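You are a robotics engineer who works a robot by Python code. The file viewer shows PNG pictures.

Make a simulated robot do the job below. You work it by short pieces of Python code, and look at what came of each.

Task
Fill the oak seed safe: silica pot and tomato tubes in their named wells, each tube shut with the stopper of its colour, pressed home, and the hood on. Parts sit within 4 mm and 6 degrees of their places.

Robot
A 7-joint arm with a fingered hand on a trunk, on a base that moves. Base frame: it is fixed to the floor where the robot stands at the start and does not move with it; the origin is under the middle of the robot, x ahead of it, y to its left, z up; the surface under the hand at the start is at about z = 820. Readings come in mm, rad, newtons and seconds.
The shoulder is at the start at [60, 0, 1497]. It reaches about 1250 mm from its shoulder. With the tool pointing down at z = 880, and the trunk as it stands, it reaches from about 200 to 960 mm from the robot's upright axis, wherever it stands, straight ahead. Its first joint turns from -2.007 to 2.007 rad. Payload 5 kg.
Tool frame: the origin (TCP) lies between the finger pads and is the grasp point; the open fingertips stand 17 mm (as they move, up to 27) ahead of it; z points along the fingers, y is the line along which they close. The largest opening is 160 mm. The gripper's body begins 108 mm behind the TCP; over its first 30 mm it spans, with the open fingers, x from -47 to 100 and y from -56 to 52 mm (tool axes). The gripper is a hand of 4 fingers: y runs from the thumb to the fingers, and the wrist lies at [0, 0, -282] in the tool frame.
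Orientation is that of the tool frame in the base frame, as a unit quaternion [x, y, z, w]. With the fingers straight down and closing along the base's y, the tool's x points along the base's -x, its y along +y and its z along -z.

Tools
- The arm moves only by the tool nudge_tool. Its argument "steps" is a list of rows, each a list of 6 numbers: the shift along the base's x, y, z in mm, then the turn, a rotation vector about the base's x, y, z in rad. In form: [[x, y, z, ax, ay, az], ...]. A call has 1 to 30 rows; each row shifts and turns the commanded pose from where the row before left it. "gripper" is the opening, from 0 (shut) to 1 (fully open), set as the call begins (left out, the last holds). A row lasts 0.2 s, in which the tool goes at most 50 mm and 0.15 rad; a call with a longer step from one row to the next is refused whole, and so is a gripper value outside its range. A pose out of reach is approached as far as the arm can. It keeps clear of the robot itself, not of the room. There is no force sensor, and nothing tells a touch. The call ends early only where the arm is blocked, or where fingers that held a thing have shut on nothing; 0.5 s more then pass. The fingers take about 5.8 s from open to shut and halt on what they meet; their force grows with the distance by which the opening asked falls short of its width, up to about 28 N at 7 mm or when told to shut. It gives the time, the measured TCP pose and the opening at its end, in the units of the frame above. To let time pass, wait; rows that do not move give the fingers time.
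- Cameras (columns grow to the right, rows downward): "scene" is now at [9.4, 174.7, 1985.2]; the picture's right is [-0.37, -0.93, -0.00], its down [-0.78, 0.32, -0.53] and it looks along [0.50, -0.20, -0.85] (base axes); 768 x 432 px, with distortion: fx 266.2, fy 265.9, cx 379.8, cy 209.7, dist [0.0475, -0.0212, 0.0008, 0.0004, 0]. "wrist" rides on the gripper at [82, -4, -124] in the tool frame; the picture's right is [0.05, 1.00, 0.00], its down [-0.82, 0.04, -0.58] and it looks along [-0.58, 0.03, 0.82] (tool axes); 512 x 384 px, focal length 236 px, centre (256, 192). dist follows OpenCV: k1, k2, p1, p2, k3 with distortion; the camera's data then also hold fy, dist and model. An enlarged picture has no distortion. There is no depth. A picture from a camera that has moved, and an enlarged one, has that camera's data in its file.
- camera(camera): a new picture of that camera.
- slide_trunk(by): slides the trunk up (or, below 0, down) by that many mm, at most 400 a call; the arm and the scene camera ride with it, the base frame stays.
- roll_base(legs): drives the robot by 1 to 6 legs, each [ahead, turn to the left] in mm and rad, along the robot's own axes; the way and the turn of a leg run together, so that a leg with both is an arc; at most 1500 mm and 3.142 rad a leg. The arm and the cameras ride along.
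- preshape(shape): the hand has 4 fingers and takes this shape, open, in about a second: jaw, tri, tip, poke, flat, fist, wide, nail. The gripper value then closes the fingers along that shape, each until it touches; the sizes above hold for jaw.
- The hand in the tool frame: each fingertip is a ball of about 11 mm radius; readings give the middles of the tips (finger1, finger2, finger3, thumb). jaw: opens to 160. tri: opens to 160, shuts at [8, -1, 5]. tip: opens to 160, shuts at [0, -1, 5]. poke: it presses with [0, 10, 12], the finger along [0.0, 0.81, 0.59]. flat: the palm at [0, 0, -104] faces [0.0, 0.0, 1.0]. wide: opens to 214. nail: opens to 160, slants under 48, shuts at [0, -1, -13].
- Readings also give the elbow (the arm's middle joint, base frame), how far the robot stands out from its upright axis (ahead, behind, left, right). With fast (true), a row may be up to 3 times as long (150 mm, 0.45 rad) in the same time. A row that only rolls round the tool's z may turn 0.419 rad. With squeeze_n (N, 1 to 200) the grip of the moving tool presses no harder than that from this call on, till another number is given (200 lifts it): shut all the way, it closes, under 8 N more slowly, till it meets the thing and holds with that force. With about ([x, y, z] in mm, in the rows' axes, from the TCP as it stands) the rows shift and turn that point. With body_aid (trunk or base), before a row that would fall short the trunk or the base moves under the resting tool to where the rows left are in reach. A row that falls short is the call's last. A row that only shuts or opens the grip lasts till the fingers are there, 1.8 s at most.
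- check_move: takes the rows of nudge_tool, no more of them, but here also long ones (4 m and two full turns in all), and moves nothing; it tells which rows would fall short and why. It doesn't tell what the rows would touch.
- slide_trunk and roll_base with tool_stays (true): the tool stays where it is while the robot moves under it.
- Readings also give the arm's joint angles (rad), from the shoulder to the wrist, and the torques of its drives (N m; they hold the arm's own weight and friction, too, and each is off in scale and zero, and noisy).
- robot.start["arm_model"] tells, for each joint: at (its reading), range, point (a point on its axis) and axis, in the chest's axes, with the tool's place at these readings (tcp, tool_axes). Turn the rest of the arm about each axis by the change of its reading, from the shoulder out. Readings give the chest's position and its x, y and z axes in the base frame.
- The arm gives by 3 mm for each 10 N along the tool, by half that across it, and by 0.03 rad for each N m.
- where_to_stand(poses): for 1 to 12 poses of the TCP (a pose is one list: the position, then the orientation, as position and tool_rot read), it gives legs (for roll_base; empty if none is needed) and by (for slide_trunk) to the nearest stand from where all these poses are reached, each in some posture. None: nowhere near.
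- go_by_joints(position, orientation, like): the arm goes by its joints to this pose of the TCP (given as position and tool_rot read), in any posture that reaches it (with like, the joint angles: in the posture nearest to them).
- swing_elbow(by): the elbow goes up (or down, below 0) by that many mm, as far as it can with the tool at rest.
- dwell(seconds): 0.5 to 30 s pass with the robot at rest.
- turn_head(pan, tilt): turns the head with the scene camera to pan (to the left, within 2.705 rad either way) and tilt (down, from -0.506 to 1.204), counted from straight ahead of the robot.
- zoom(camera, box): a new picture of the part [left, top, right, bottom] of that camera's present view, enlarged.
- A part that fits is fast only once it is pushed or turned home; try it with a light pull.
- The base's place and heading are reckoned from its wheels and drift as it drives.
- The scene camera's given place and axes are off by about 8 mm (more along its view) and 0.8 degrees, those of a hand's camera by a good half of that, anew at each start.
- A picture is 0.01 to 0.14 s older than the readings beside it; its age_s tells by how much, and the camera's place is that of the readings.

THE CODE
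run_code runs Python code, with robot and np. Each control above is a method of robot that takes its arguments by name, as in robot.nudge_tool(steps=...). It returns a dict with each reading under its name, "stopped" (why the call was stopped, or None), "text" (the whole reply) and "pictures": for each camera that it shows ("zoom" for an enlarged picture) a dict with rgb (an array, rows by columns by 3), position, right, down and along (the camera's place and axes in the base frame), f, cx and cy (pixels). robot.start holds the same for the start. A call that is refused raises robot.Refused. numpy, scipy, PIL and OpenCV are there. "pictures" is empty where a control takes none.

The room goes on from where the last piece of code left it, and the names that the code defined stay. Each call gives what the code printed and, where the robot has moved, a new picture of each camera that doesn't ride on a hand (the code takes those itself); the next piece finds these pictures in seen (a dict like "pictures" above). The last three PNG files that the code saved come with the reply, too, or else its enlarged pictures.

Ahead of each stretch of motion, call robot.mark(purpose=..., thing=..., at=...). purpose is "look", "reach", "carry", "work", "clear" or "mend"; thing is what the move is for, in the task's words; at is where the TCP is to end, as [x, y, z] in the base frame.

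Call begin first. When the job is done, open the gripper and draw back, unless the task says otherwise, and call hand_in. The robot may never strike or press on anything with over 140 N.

Request:
begin()

```text
The code runs in /workdir/runs/start0.
clock: 0.0
position: [289.1, -676.1, 1105.1]
tool_rot: [0.0, 1.0, -0.001, 0.0]
gripper_width: 160.0
shape: jaw
fingertips: [[30.5, 89.5, 6.7], [-0.1, 89.8, 7.3], [-29.9, 90.1, 6.9], [-0.3, -92.3, 4.2]]
joint angles: [1.503, 0.984, 0.368, 1.635, -0.536, 0.625, -2.414]
joint torques: [1.15, -43.28, 3.92, -11.44, -0.07, 0.02, 0.24]
elbow: [104.8, -434.3, 1738.7]
trunk travel left (down, up): [-852.0, 138.0]
robot x, y, heading: [3.5, 1.9, 0.0]
stands out: [357.0, 310.0, 350.0, 783.0]
chest position: [-0.3, 0.4, 1496.9]
chest axes: [[1.0, 0.0, 0.0], [0.0, 1.0, 0.0002], [0.0, -0.0002, 1.0]]
head pan, tilt: [-0.384, 1.007]
at 0 s; pictures: scene
```

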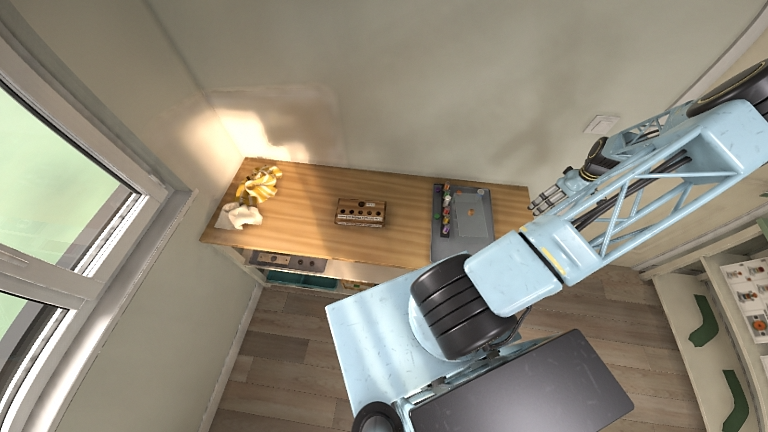

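```python
print(robot.start.keys())
print(robot.start['arm_model'])
from PIL import Image
def save(p,n): Image.fromarray(p['rgb']).save(n)
z1=robot.zoom(camera='scene',box=[320,180,410,240])['pictures']['zoom']
z2=robot.zoom(camera='scene',box=[410,170,520,260])['pictures']['zoom']
z3=robot.zoom(camera='scene',box=[190,130,560,320])['pictures']['zoom']
for z in (z1,z2,z3): print({k:v for k,v in z.items() if k!='rgb'}, z['rgb'].shape)
save(z1,'a.png');save(z2,'b.png');save(z3,'c.png')
```

```text
dict_keys(['stopped', 'text', 'clock', 'position', 'tool_rot', 'gripper_width', 'shape', 'fingertips', 'joint angles', 'joint torques', 'elbow', 'trunk travel left (down, up)', 'robot x, y, heading', 'stands out', 'chest position', 'chest axes', 'head pan, tilt', 'pictures', 'arm_model'])
{'at': [1.50238, 0.98419, 0.36757, 1.63468, -0.53669, 0.62465, -2.41379], 'range': [[-1.95477, 1.95477], [-0.31416, 2.70526], [-2.56563, 2.56563], [0.03491, 2.56563], [-2.86234, 2.86234], [-2.00713, 2.00713], [-3.00197, 3.00197]], 'point': [[60.0, 0.3, -99.9], [60.0, 0.4, 0.1], [68.5, -124.1, 83.0], [105.4, -435.6, 242.9], [166.3, -537.2, 145.0], [288.3, -674.0, -109.1], [288.4, -674.1, -179.1]], 'axis': [[0.0, -0.0002, -1.0], [0.9977, 0.0684, 0.0], [0.0569, -0.8308, 0.5537], [0.9175, 0.2622, 0.2992], [0.3893, -0.4368, -0.8109], [0.7466, 0.6653, 0.0], [0.0003, -0.0003, -1.0]], 'slides': [False, False, False, False, False, False, False], 'tcp': [288.4, -674.1, -390.8], 'tool_axes': [[-1.0, -0.0001, -0.0003], [-0.0001, 1.0, -0.0003], [0.0003, -0.0003, -1.0]]}
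{'position': array([   9.4,  174.7, 1985.2]), 'right': array([-3.739e-01, -9.275e-01, -2.000e-04]), 'down': array([-0.7839,  0.3162, -0.5343]), 'along': array([ 0.4956, -0.1996, -0.8453]), 'f': 1931.3, 'cx': 490.9, 'cy': 215.3, 'age_s': 0.117} (435, 768, 3)
{'position': array([   9.4,  174.7, 1985.2]), 'right': array([-3.739e-01, -9.275e-01, -2.000e-04]), 'down': array([-0.7839,  0.3162, -0.5343]), 'along': array([ 0.4956, -0.1996, -0.8453]), 'f': 1288.2, 'cx': -24.3, 'cy': 192.0, 'age_s': 0.117} (435, 768, 3)
{'position': array([   9.4,  174.7, 1985.2]), 'right': array([-3.739e-01, -9.275e-01, -2.000e-04]), 'down': array([-0.7839,  0.3162, -0.5343]), 'along': array([ 0.4956, -0.1996, -0.8453]), 'f': 562.2, 'cx': 393.9, 'cy': 185.9, 'age_s': 0.117} (435, 768, 3)
at 0 s; pictures: a.png, b.png, c.png
```

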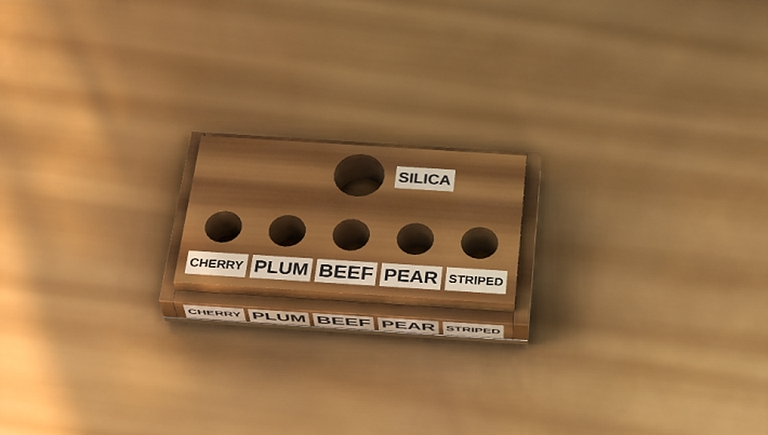

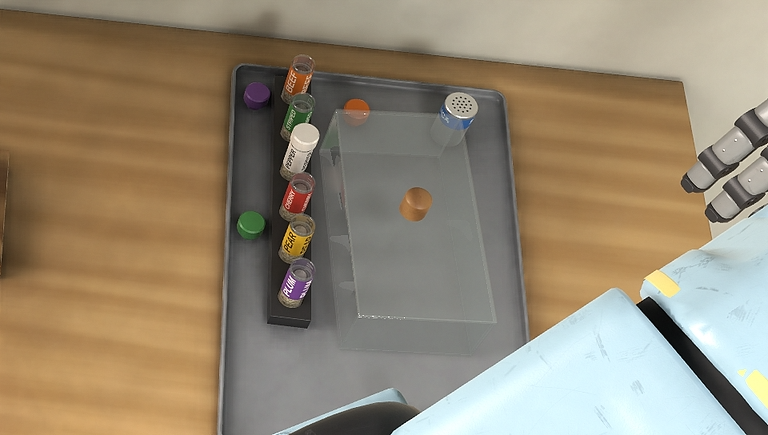

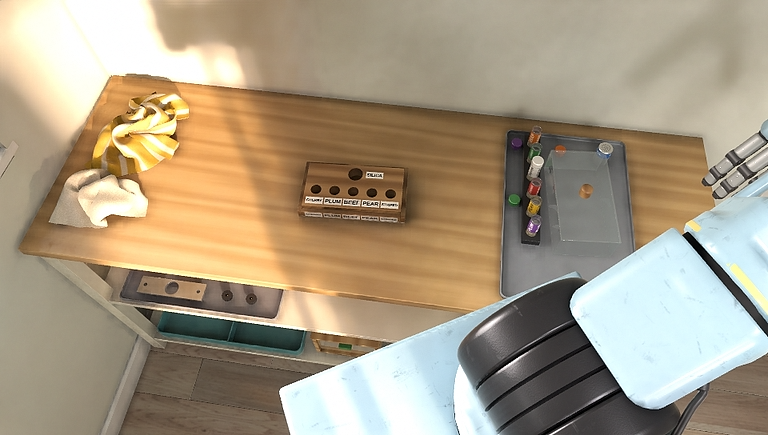

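```python
def up(p,n,k=2):
    im=Image.fromarray(p['rgb']); im.resize((im.width*k,im.height*k),Image.LANCZOS).save(n)
def ray(p,u,v):
    d=np.array(p['along'])+(u-p['cx'])/p['f']*np.array(p['right'])+(v-p['cy'])/p['f']*np.array(p['down'])
    return np.array(p['position'],float),d/np.linalg.norm(d)
def onz(p,u,v,z):
    o,d=ray(p,u,v); return o+d*(z-o[2])/d[2]
def proj(p,P):
    d=np.array(P,float)-np.array(p['position']); a=d@np.array(p['along'])
    return np.stack([p['cx']+p['f']*(d@np.array(p['right']))/a,p['cy']+p['f']*(d@np.array(p['down']))/a],-1)
np.set_printoptions(precision=2,suppress=True)
z4=robot.zoom(camera='scene',box=[425,176,500,218])['pictures']['zoom']
z5=robot.zoom(camera='scene',box=[425,205,500,247])['pictures']['zoom']
z6=robot.zoom(camera='scene',box=[420,225,510,275])['pictures']['zoom']
up(z4,'a.png');up(z5,'b.png');up(z6,'c.png')
for u,v in [(111,76),(21,250),(702,138),(480,306)]: print(onz(z3,u,v,820))
for u,v in [(165,317),(527,342),(540,160)]: print(onz(z1,u,v,820))
for u,v in [(256,98),(250,226),(356,112),(233,66),(508,92),(270,326),(308,328)]: print(onz(z2,u,v,825))
```

```text
[1325.97  497.65  820.  ]
[850.71 755.51 820.  ]
[ 530.15 -895.74  820.  ]
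[ 338.36 -158.17  820.  ]
[699.68 139.43 820.  ]
[588.04 -84.97 820.  ]
[ 723.31 -151.32  820.  ]
[ 687.72 -436.06  825.  ]
[ 543.02 -350.09  825.  ]
[ 629.23 -529.63  825.  ]
[ 737.33 -433.55  825.  ]
[ 589.5 -701.9  825. ]
[ 432.62 -312.86  825.  ]
[ 416.47 -346.98  825.  ]
at 0 s; pictures: a.png, b.png, c.png
```

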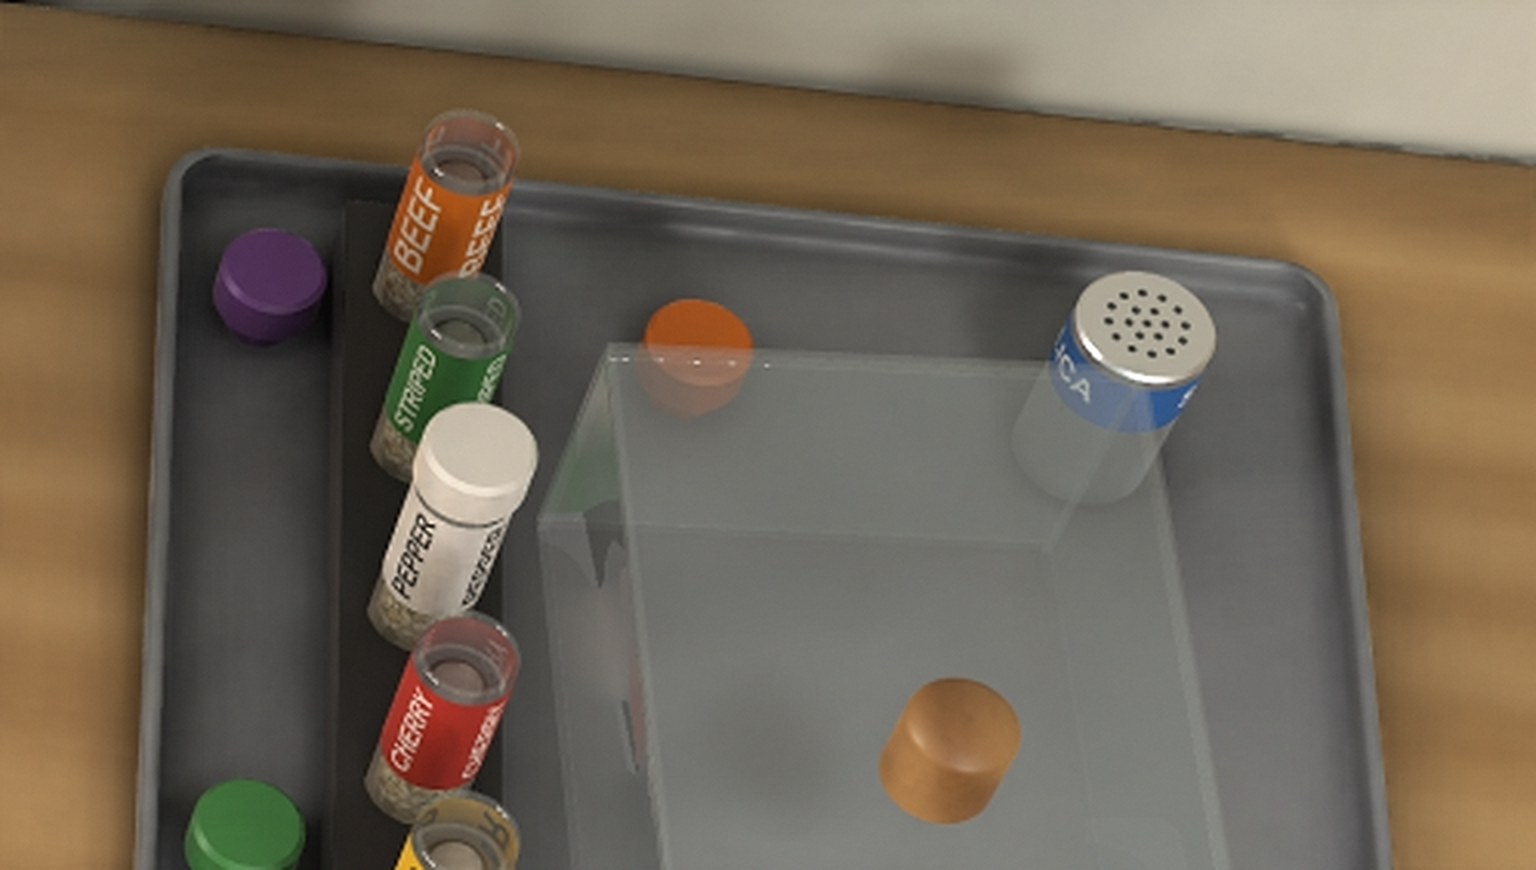

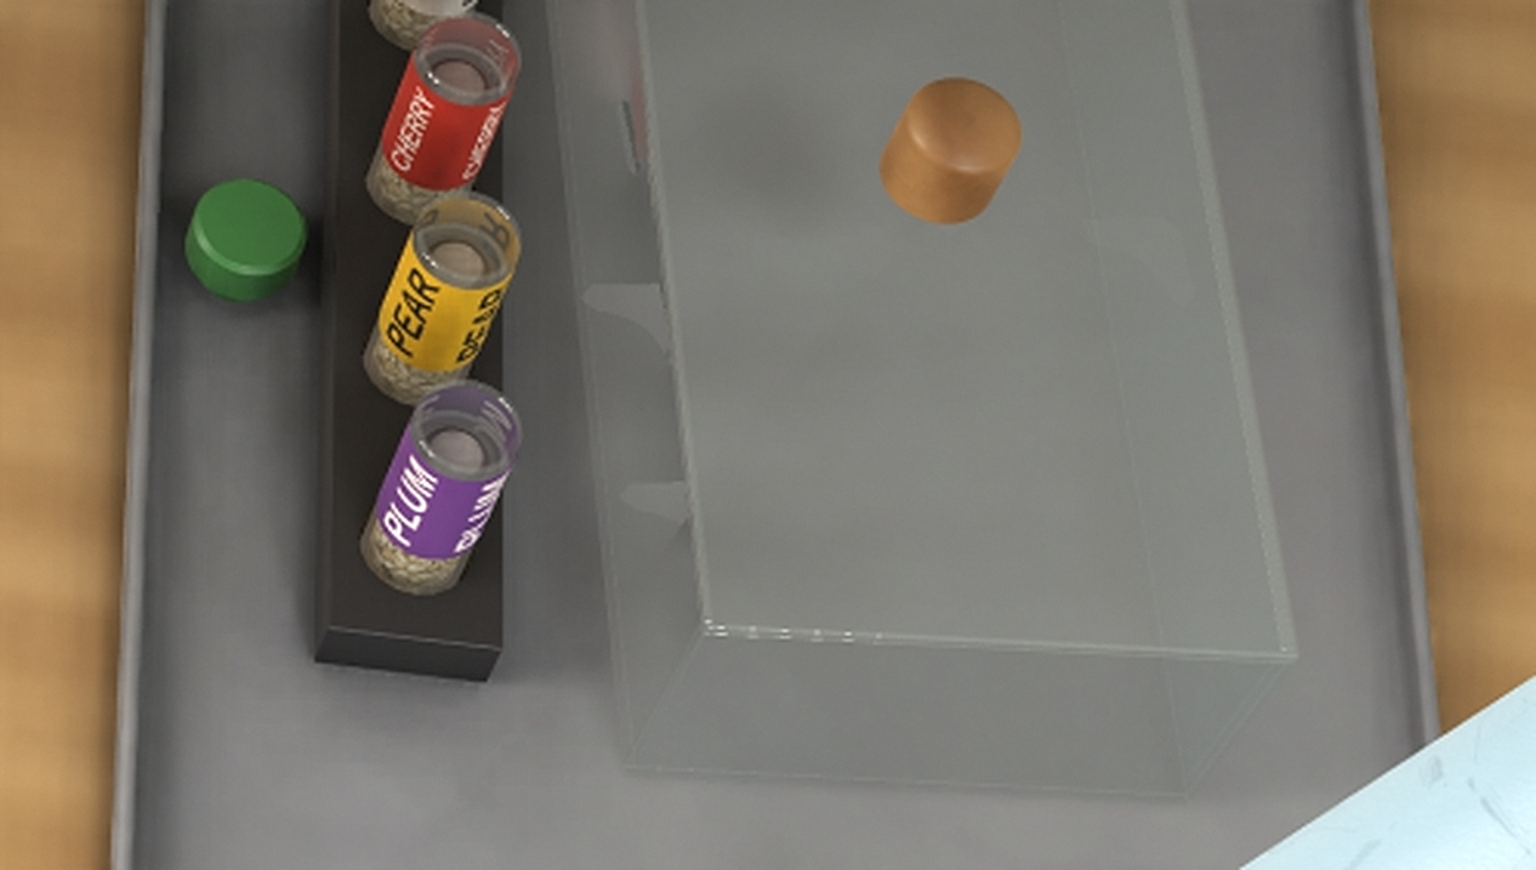

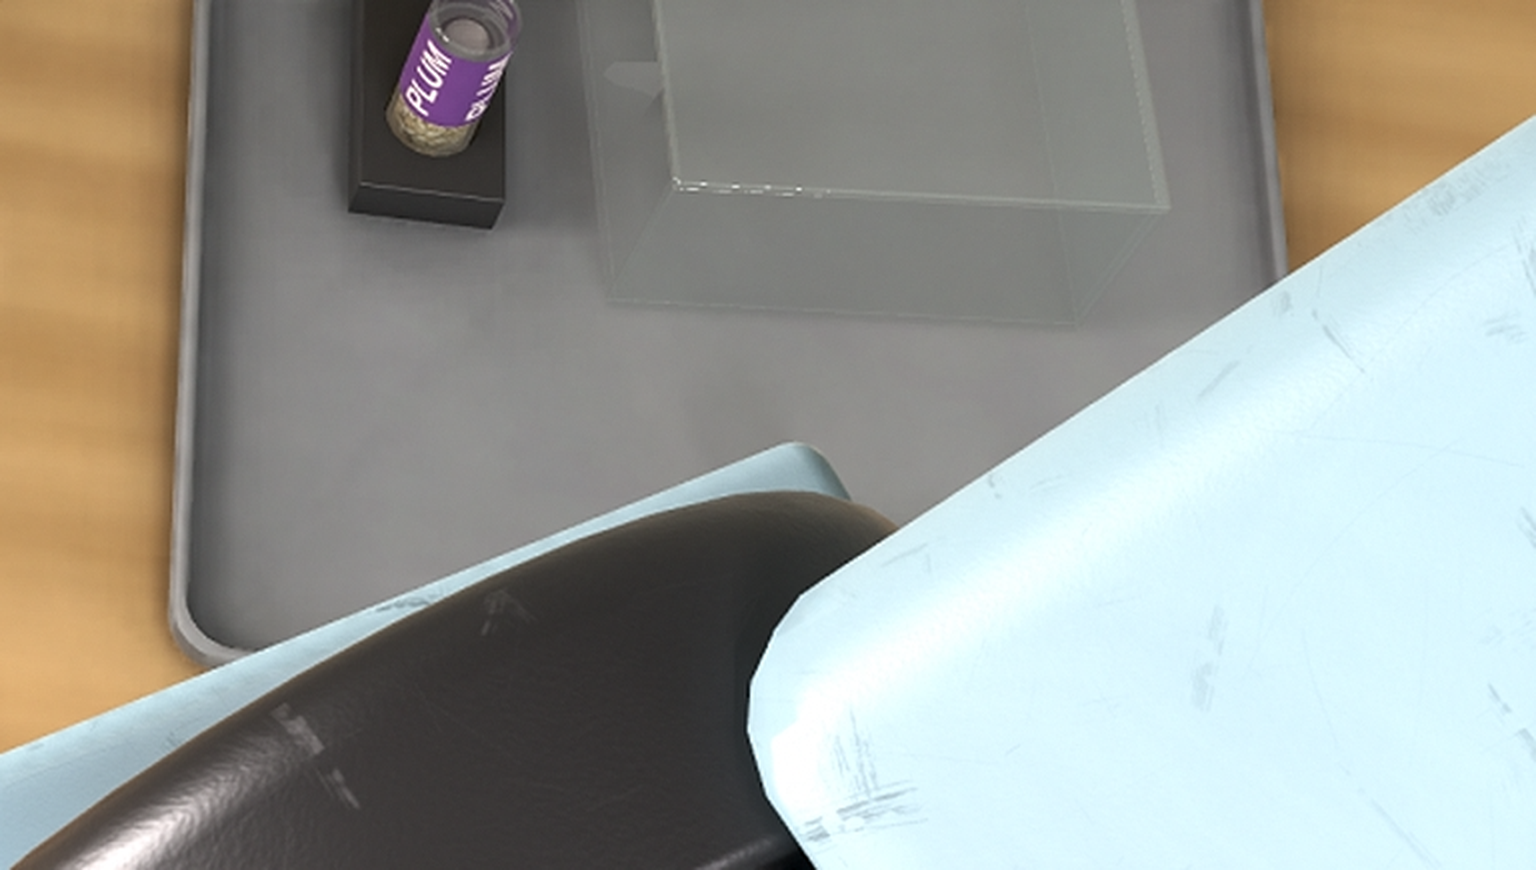

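```python
r=robot.camera(camera='wrist'); w0=r['pictures']['wrist']
print(r['text']); print({k:v for k,v in w0.items() if k!='rgb'})
up(w0,'a.png',3)
```

```text
taken
{'position': array([ 207.6, -679.4, 1230.9]), 'right': array([-0.05,  1.  ,  0.  ]), 'down': array([0.82, 0.04, 0.58]), 'along': array([ 0.58,  0.03, -0.82]), 'f': 236.2, 'cx': 256.0, 'cy': 192.0, 'age_s': 0.137}
at 0 s; pictures: a.png
```

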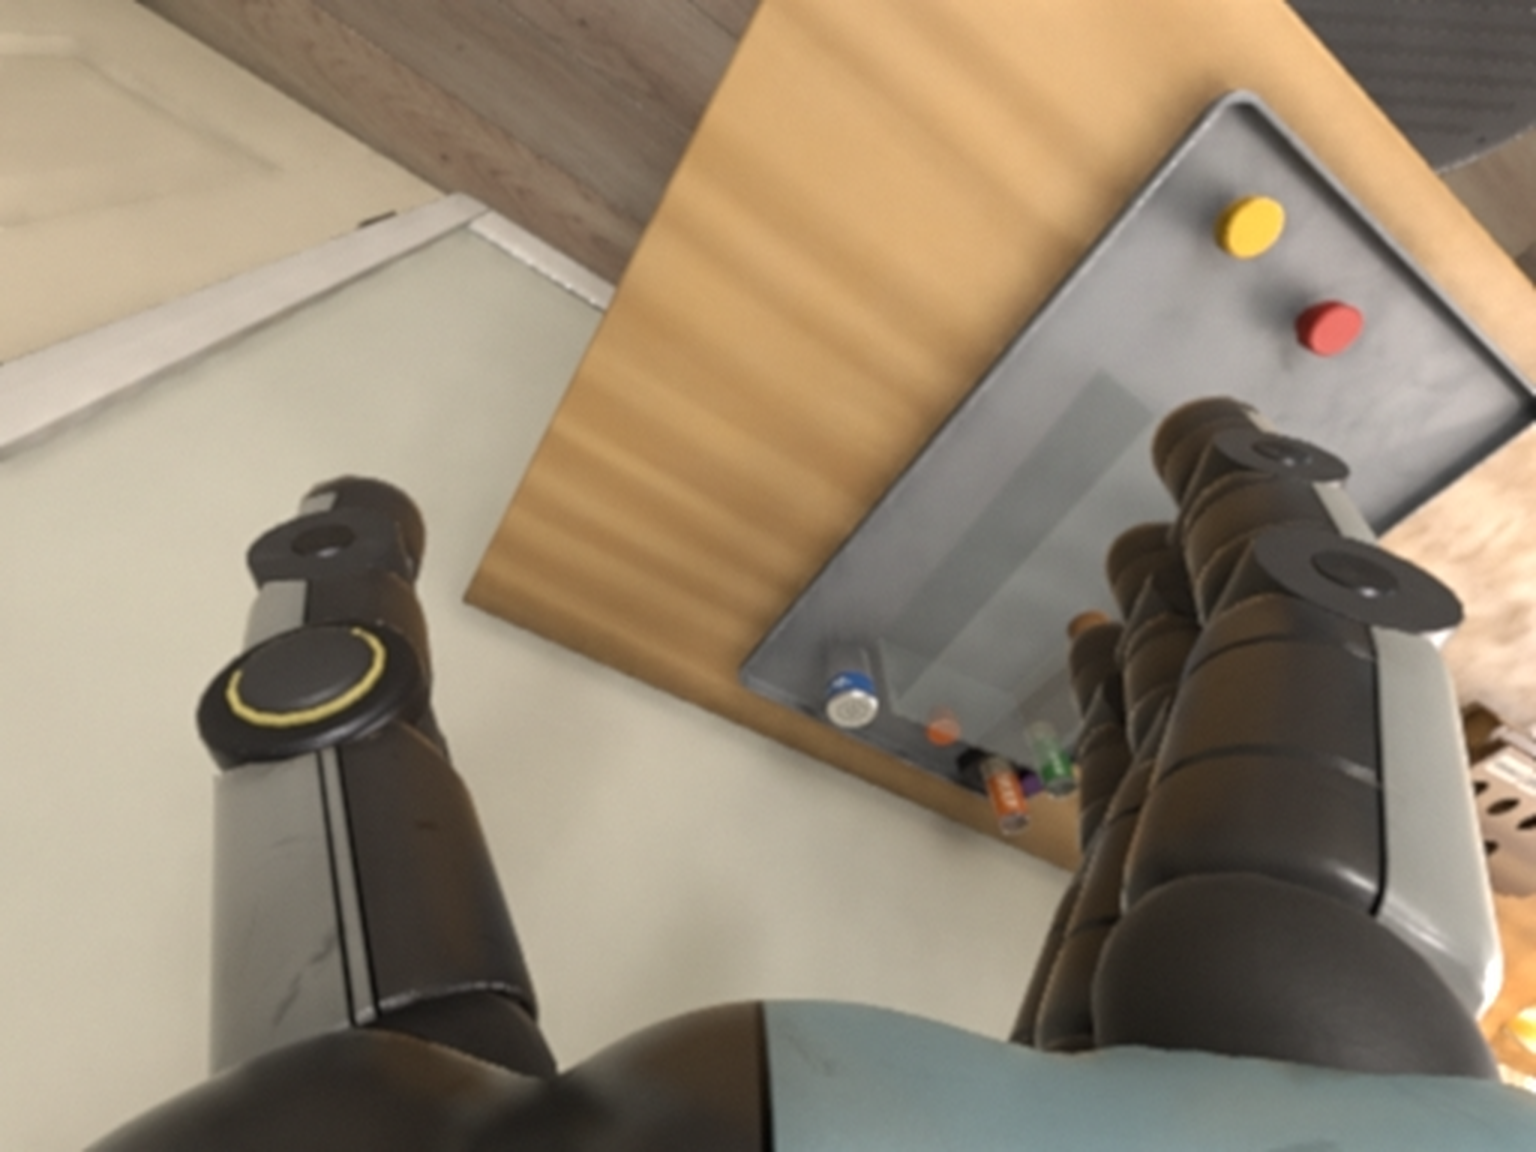

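```python
np.set_printoptions(precision=4,suppress=True)
print({k:v for k,v in w0.items() if k!='rgb'})
print(robot.start['position'],robot.start['tool_rot'])
def Z(cam,box): return robot.zoom(camera=cam,box=[int(round(b)) for b in box])['pictures']['zoom']
w0a=Z('wrist',[370,20,500,130]); w0b=Z('wrist',[240,185,380,290]); w0c=Z('wrist',[320,100,420,175])
for z in (w0a,w0b): print({k:v for k,v in z.items() if k!='rgb'}, z['rgb'].shape)
up(w0a,'a.png',2);up(w0b,'b.png',3);up(w0c,'c.png',2)
```

```text
{'position': array([ 207.6, -679.4, 1230.9]), 'right': array([-0.0522,  0.9987,  0.0005]), 'down': array([0.8155, 0.0423, 0.5772]), 'along': array([ 0.5764,  0.0305, -0.8166]), 'f': 236.2, 'cx': 256.0, 'cy': 192.0, 'age_s': 0.137}
[289.1, -676.1, 1105.1] [0.0, 1.0, -0.001, 0.0]
{'position': array([ 207.6, -679.4, 1230.9]), 'right': array([-0.0522,  0.9987,  0.0005]), 'down': array([0.8155, 0.0423, 0.5772]), 'along': array([ 0.5764,  0.0305, -0.8166]), 'f': 824.4, 'cx': -368.9, 'cy': 600.4, 'age_s': 0.137} (384, 512, 3)
{'position': array([ 207.6, -679.4, 1230.9]), 'right': array([-0.0522,  0.9987,  0.0005]), 'down': array([0.8155, 0.0423, 0.5772]), 'along': array([ 0.5764,  0.0305, -0.8166]), 'f': 863.7, 'cx': 58.5, 'cy': 25.6, 'age_s': 0.137} (384, 512, 3)
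at 0 s; pictures: a.png, b.png, c.png
```

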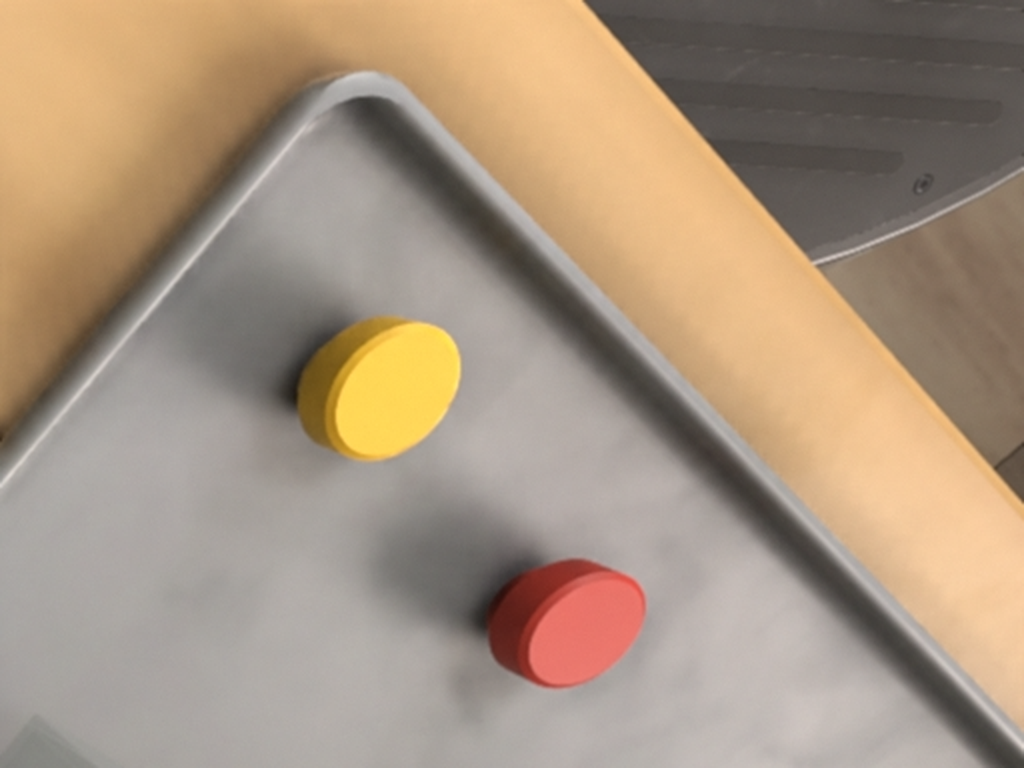

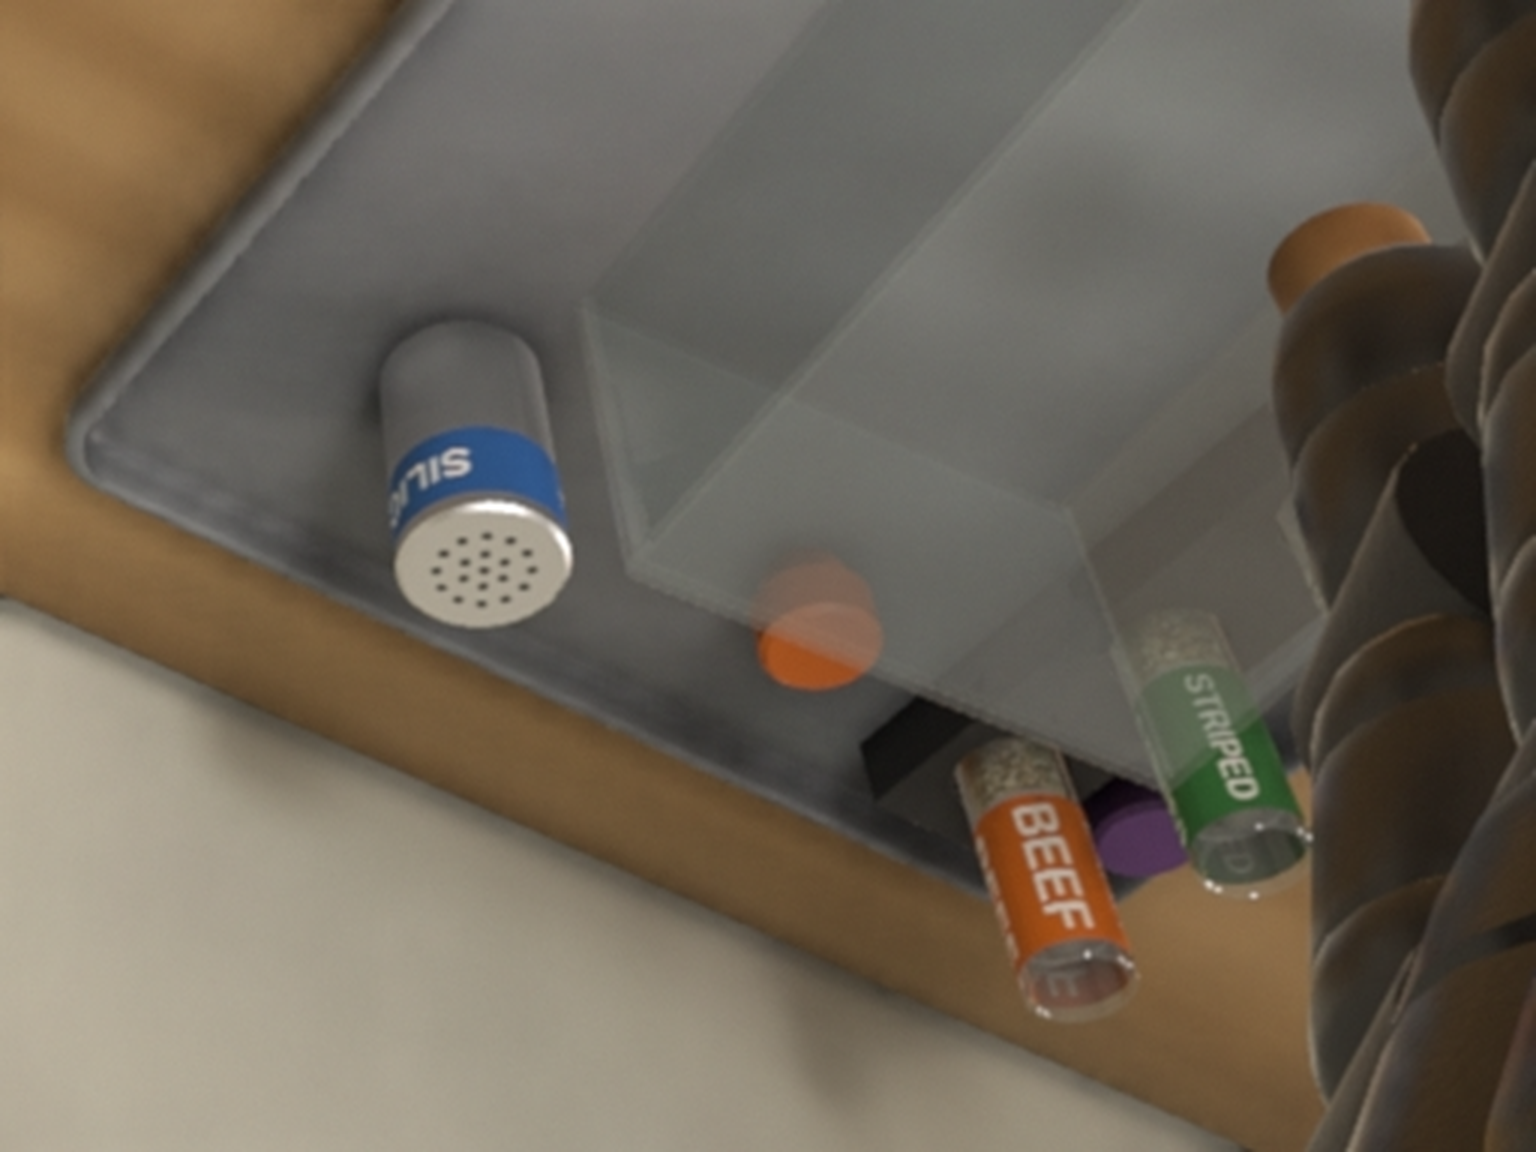

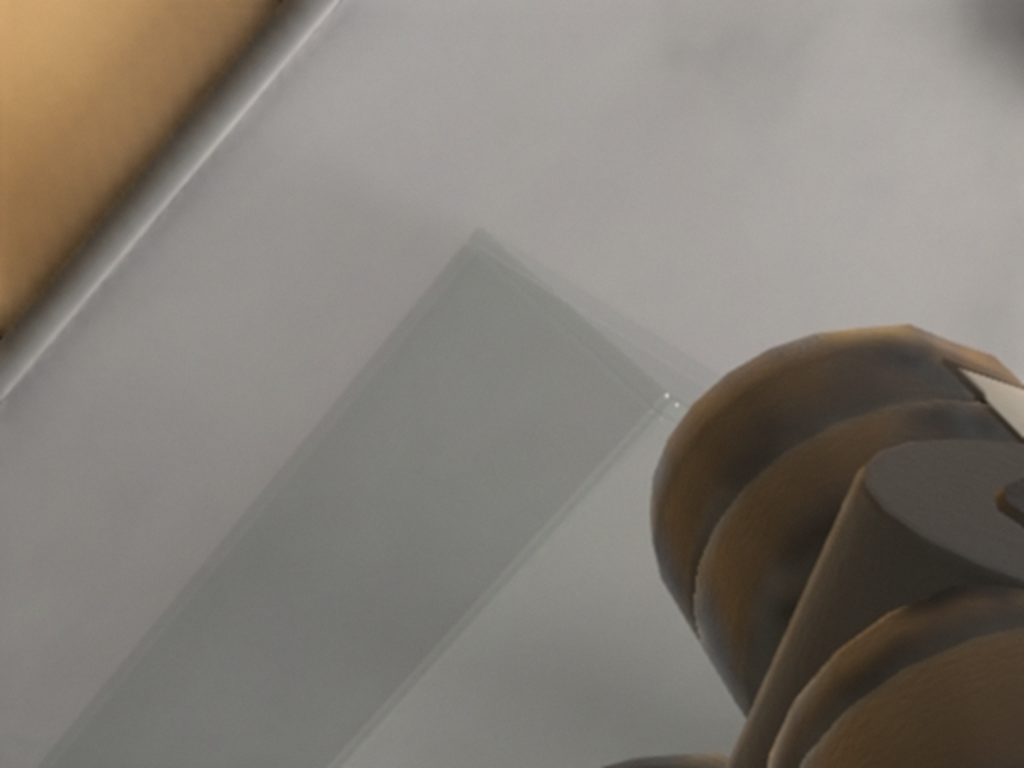

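```python
np.set_printoptions(precision=1,suppress=True)
def tri(obs):
    A=np.zeros((3,3));b=np.zeros(3);rs=[]
    for p,u,v in obs:
        o,d=ray(p,u,v);M=np.eye(3)-np.outer(d,d);A+=M;b+=M@o;rs.append((o,M))
    X=np.linalg.solve(A,b);return X,[round(float(np.linalg.norm(M@(X-o))),1) for o,M in rs]
O0={
'silica':[(z4,1147/2,323/2),(w0b,484/3,570/3)],
'orange':[(z4,699/2,341/2),(w0b,820/3,646/3)],
'purple':[(z4,271/2,270/2),(w0b,1146/3,843/3)],
'beef':[(z4,471/2,150/2),(w0b,1078/3,982/3)],
'striped':[(z4,470/2,316/2),(w0b,1250/3,853/3)],
'hood_bfr':[(z4,1046/2,549/2),(w0b,584/3,303/3)],
'hood_bfl':[(z4,538/2,519/2),(w0b,1072/3,512/3)],
'hood_bnr':[(z5,1188/2,797/2),(w0c,480/2,228/2)],
'hood_tnr':[(z5,1298/2,657/2),(w0c,680/2,402/2)],
'tablefr':[(z2,682,81),(w0,464/3,600/3)],
}
for k,o in O0.items(): print(k,*tri(o))
```

```text
silica [ 564.2 -602.2  884. ] [0.4, 0.4]
orange [ 620.6 -519.2  847.5] [0.2, 0.2]
purple [ 683.  -430.5  845.6] [0.5, 0.5]
beef [ 665.5 -466.3  897.6] [0.5, 0.5]
striped [ 622.3 -441.8  896.5] [0.4, 0.4]
hood_bfr [ 542.5 -578.7  828.7] [0.6, 0.6]
hood_bfl [ 598.1 -464.5  827.4] [0.4, 0.4]
hood_bnr [ 332.2 -480.4  827.1] [2.6, 2.6]
hood_tnr [ 331.8 -480.   901.2] [3.1, 3.1]
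tablefr [ 520.9 -878.1  836.9] [3.4, 3.4]
at 0 s; pictures: none, as the robot has not moved
```

```python
import cv2
from PIL import ImageDraw
P={}
for k,(p,u,v,z) in {'silica':(z4,1147,323,884),'orange':(z4,699,341,847),'purple':(z4,271,270,847),'green':(z5,247,224,847),
 'beef':(z4,471,150,897),'striped':(z4,470,316,897),'pepper':(z4,481,450,909),'cherry':(z5,470,57,897),'pear':(z5,468,237,897),'plum':(z5,469,428,897),
 'knob':(z5,963,125,925),'yellow':(w0a,398,392,847),'red':(w0a,586,630,847),
 'h_tfl':(z4,609,342,901),'h_tnl':(z5,703,630,901),'h_tnr':(z5,1298,657,901),'h_bnl':(z5,625,770,827),
 'rack_nl':(z5,316,660,827),'rack_nr':(z5,487,680,827)}.items():
    P[k]=onz(p,u/2,v/2,z)
for k,(u,v) in {'w_cherry':(223,227),'w_plum':(287,231),'w_beef':(351,235),'w_pear':(415.5,239),'w_striped':(480,243),'w_silica':(359,175),'c_fl':(202,134),'c_fr':(526,154),'c_nl':(174,288),'c_nr':(516,311)}.items():
    P[k]=onz(z1,u,v,865)
a=np.radians(-29.5);Rt=np.array([[np.cos(a),np.sin(a),0],[-np.sin(a),np.cos(a),0],[0,0,1]])
for k in P: print(k,P[k],Rt@P[k])
for u,v in [(111,76),(21,250),(702,138),(480,306)]: print(Rt@onz(z3,u,v,824))
def dia(p,w,X): return w/p['f']*((X-p['position'])@p['along'])
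print('tube',dia(z5,104/2,P['cherry']),'stop',dia(z5,119/2,P['green']),'sil',dia(z4,143/2,P['silica']),'knob',dia(z5,116/2,P['knob']),'well',dia(z1,37.5,P['w_beef']),dia(z1,51,P['w_silica']))
z7=Z('scene',[330,194,394,230]);up(z7,'a.png');print(z7['f'])
```

```text
silica [ 564.6 -602.5  884. ] [ 788.  -246.4  884. ]
orange [ 621.  -519.6  847. ] [ 796.4 -146.5  847. ]
purple [ 681.7 -429.4  847. ] [804.7 -38.1 847. ]
green [ 537.3 -343.8  847. ] [636.9 -34.7 847. ]
beef [ 666.4 -467.   897. ] [809.9 -78.3 897. ]
striped [ 621.6 -441.2  897. ] [758.3 -77.9 897. ]
pepper [ 579.3 -417.1  909. ] [709.6 -77.8 909. ]
cherry [ 534.9 -391.5  897. ] [658.3 -77.3 897. ]
pear [ 492.  -366.5  897. ] [608.7 -76.7 897. ]
plum [ 448.1 -341.7  897. ] [558.2 -76.8 897. ]
knob [ 463.5 -471.4  925. ] [ 635.6 -182.   925. ]
yellow [ 256.6 -435.8  847. ] [ 437.9 -252.9  847. ]
red [ 302.9 -370.4  847. ] [ 446.  -173.3  847. ]
h_tfl [ 599.9 -466.3  901. ] [ 751.8 -110.4  901. ]
h_tnl [ 383.  -362.1  901. ] [ 511.7 -126.6  901. ]
h_tnr [ 328.7 -479.3  901. ] [ 522.1 -255.3  901. ]
h_bnl [ 384.  -363.3  827. ] [ 513.1 -127.2  827. ]
rack_nl [ 435.5 -310.9  827. ] [532.2 -56.2 827. ]
rack_nr [ 416.1 -345.4  827. ] [532.2 -95.7 827. ]
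w_cherry [725.9  83.6 865. ] [590.6 430.2 865. ]
w_plum [706.5  44.  865. ] [593.2 386.2 865. ]
w_beef [687.1   4.6 865. ] [595.8 342.3 865. ]
w_pear [667.7 -35.1 865. ] [598.4 298.3 865. ]
w_striped [648.3 -74.6 865. ] [601.  254.3 865. ]
w_silica [731.2 -17.1 865. ] [644.9 345.2 865. ]
c_fl [805.2  73.7 865. ] [664.5 460.7 865. ]
c_fr [ 704.1 -131.6  865. ] [677.6 232.2 865. ]
c_nl [692.2 128.7 865. ] [539.  452.9 865. ]
c_nr [590.1 -77.1 865. ] [551.6 223.4 865. ]
[ 905.6 1082.9  824. ]
[ 366.9 1073.3  824. ]
[ 899.1 -516.2  824. ]
[370.8  29.4 824. ]
tube 24.390582845102823 stop 28.640324383847652 sil 35.29485049550705 knob 26.2983941865372 well 25.566966386569675 35.462944504545746
3198.5
at 0 s; pictures: a.png
```

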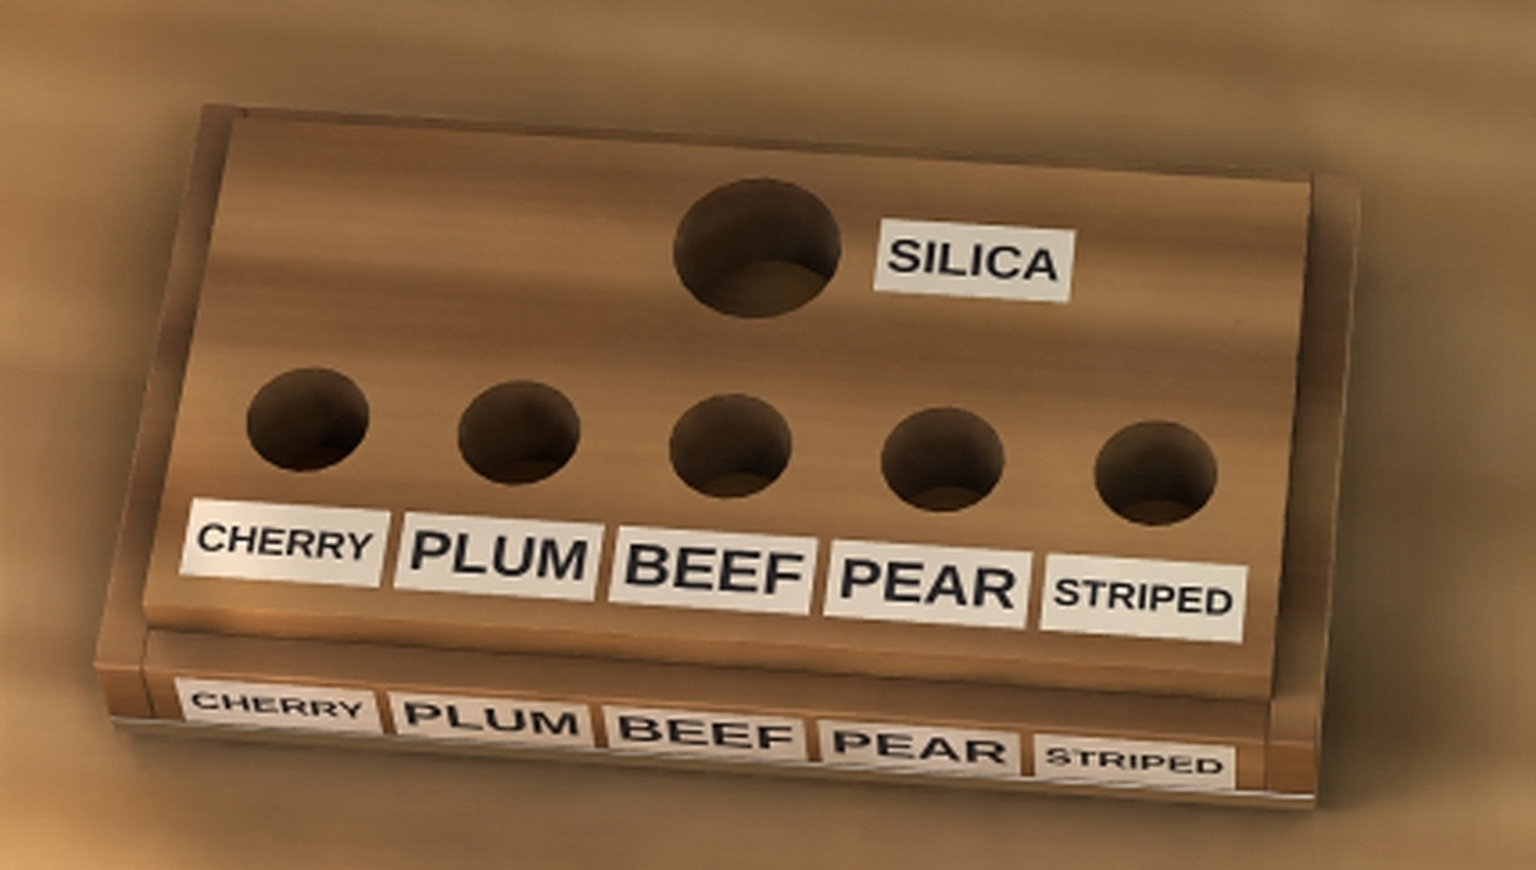

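```python
robot.mark(purpose='reach',thing='silica pot',at=[565,-602,880])
r=robot.preshape(shape='tip'); print(r['text'])
w1=robot.camera(camera='wrist')['pictures']['wrist']; up(w1,'a.png',2)
zz=Z('scene',[515,120,650,230]); up(zz,'b.png',2)
print(w1['position'])
```

```text
clock: 0.9
position: [289.1, -676.1, 1105.2]
tool_rot: [0.0, 1.0, -0.001, 0.0]
gripper_width: 160.0
shape: tip
fingertips: [[29.5, 123.0, -14.3], [-0.1, 89.8, 7.3], [-30.0, 122.9, -14.6], [0.5, -93.1, 3.8]]
joint angles: [1.503, 0.984, 0.368, 1.635, -0.536, 0.625, -2.414]
joint torques: [0.88, -42.59, 4.39, -11.86, 0.05, 0.16, 0.13]
elbow: [104.8, -434.3, 1738.7]
trunk travel left (down, up): [-852.0, 138.0]
robot x, y, heading: [3.5, 1.9, 0.0]
stands out: [357.0, 310.0, 350.0, 783.0]
chest position: [-0.3, 0.4, 1496.9]
chest axes: [[1.0, 0.0, 0.0], [0.0, 1.0, 0.0003], [0.0, -0.0003, 1.0]]
head pan, tilt: [-0.384, 1.007]
[ 207.6 -679.5 1230.9]
at 1 s; pictures: scene, a.png, b.png
```

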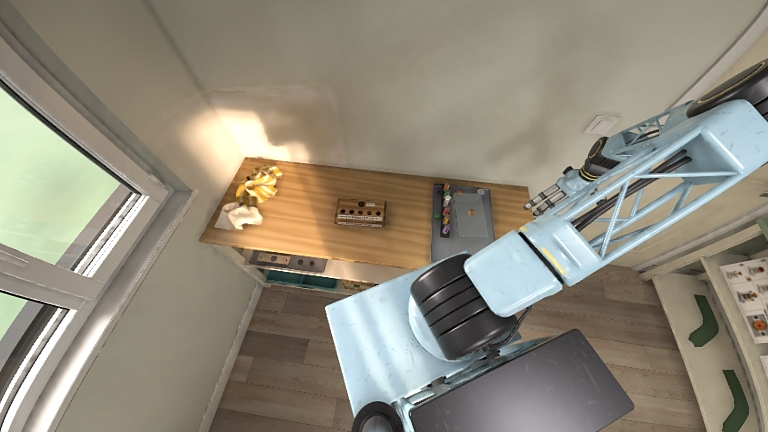

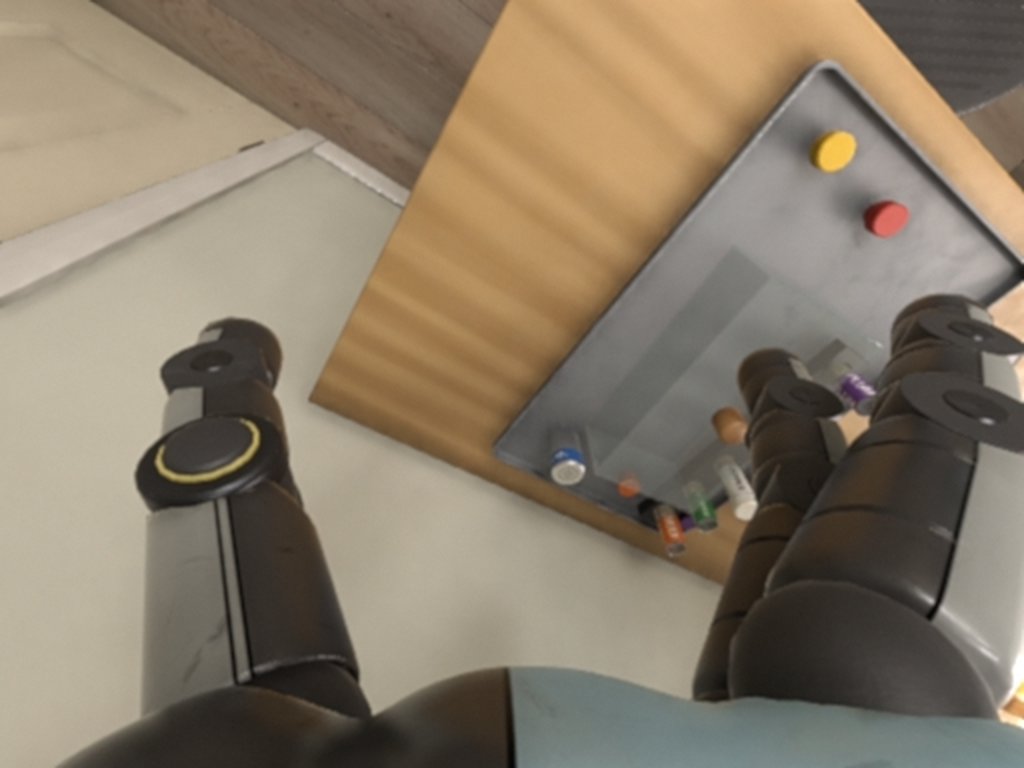

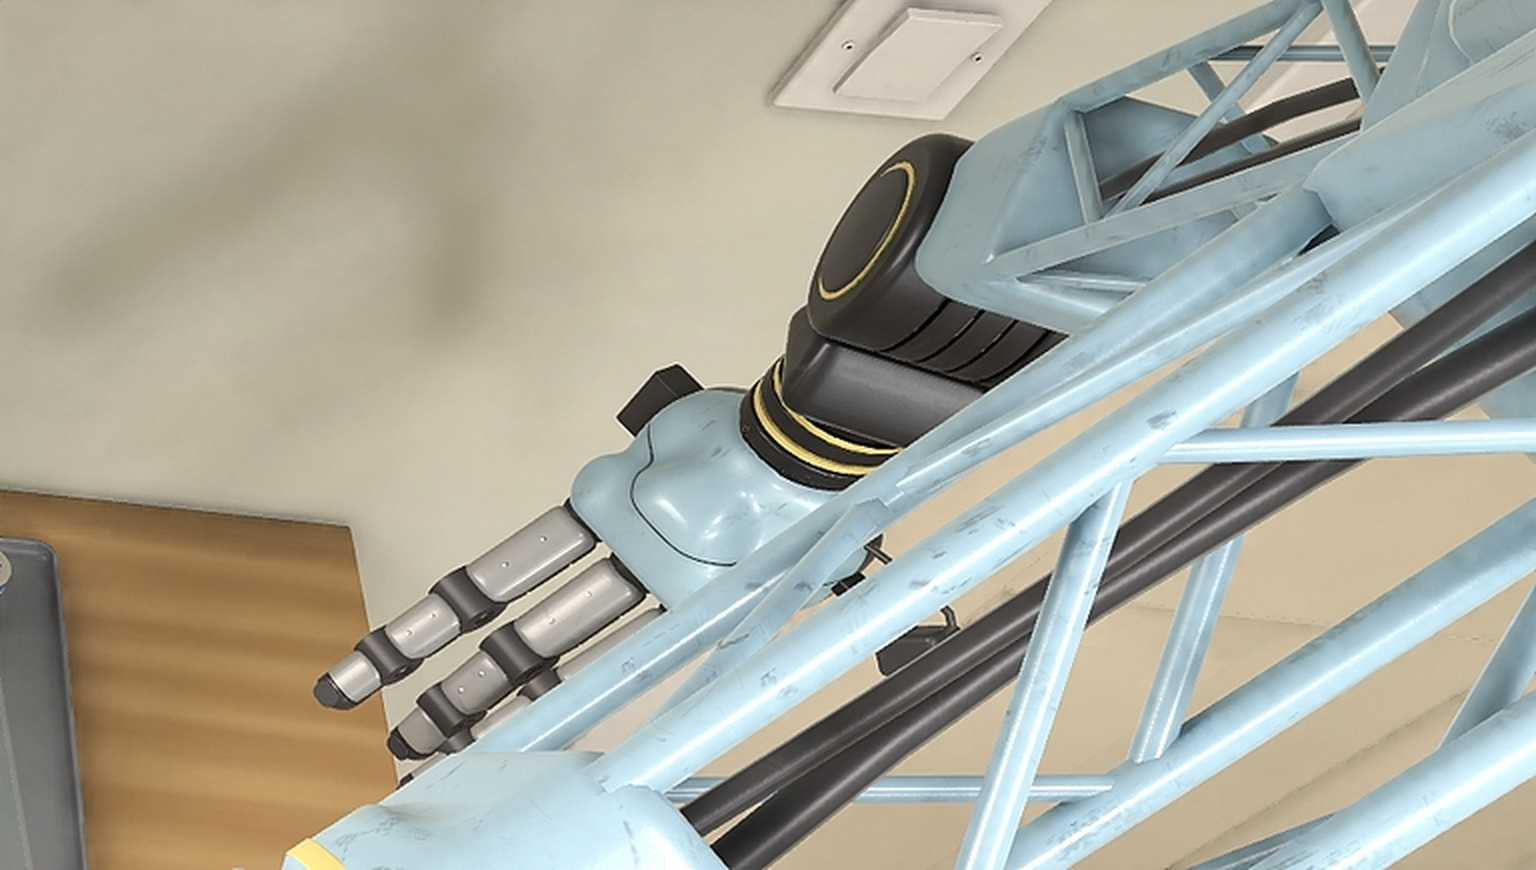

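```python
import time
from scipy.spatial.transform import Rotation as Rot
LAST=r
def mosaic(k=4,cam='wrist',tiles=None):
    W,H=(512,384)
    big=np.zeros((H*k,W*k,3),np.uint8); poses=[]
    for i in range(k):
        for j in range(k):
            if tiles is not None and (i,j) not in tiles: continue
            z=Z(cam,[j*W/k,i*H/k,(j+1)*W/k,(i+1)*H/k])
            big[i*H:(i+1)*H,j*W:(j+1)*W]=z['rgb']; poses.append([*z['position'],z['f'],z['cx']+j*W,z['cy']+i*H])
    poses=np.array(poses)
    m=dict(z);m['rgb']=big;m['f']=poses[:,3].mean();m['cx']=poses[:,4].mean();m['cy']=poses[:,5].mean();m['spread']=np.ptp(poses,axis=0)
    m['tcp']=np.array(LAST['position']);m['q']=np.array(LAST['tool_rot']);m['tips']=np.array(LAST['fingertips']);m['joints']=LAST['joint angles']
    return m
t=time.time(); V={}; V['start']=mosaic(); print(time.time()-t,{k:v for k,v in V['start'].items() if k!='rgb'})
save(V['start'],'a.png')
def Rth(th):  # tool rotation, fingers down, tool y at table angle th
    return Rot.from_euler('z',th-119.5,degrees=True)*Rot.from_quat([0,1,0,0])
def B(u,v,z): return Rt.T@np.array([u,v,z],float)
print(robot.check_move(steps=[[276,74,-120,0,0,np.radians(-39.5)],[0,0,-107,0,0,0],[0,0,120,0,0,0],[166,585,0,0,0,0],[0,0,-110,0,0,0]])['text'])
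```

```text
8.62110161781311 {'position': array([ 207.6, -679.5, 1230.9]), 'right': array([-0.1,  1. ,  0. ]), 'down': array([0.8, 0. , 0.6]), 'along': array([ 0.6,  0. , -0.8]), 'f': np.float64(944.6), 'cx': np.float64(1024.0), 'cy': np.float64(768.0), 'age_s': 0.139, 'spread': array([0., 0., 0., 0., 0., 0.]), 'tcp': array([ 289.1, -676.1, 1105.2]), 'q': array([ 0.,  1., -0.,  0.]), 'tips': array([[ 29.5, 123. , -14.3],
       [ -0.1,  89.8,   7.3],
       [-30. , 122.9, -14.6],
       [  0.5, -93.1,   3.8]]), 'joints': [1.503, 0.984, 0.368, 1.635, -0.536, 0.625, -2.414]}
every row is in reach
fingertips at the last pose, as now bent (base frame): [[786.0, 99.0, 903.0], [788.0, 54.0, 882.0], [832.0, 60.0, 903.0], [671.0, -87.0, 885.0]]
at 1 s; pictures: scene
```

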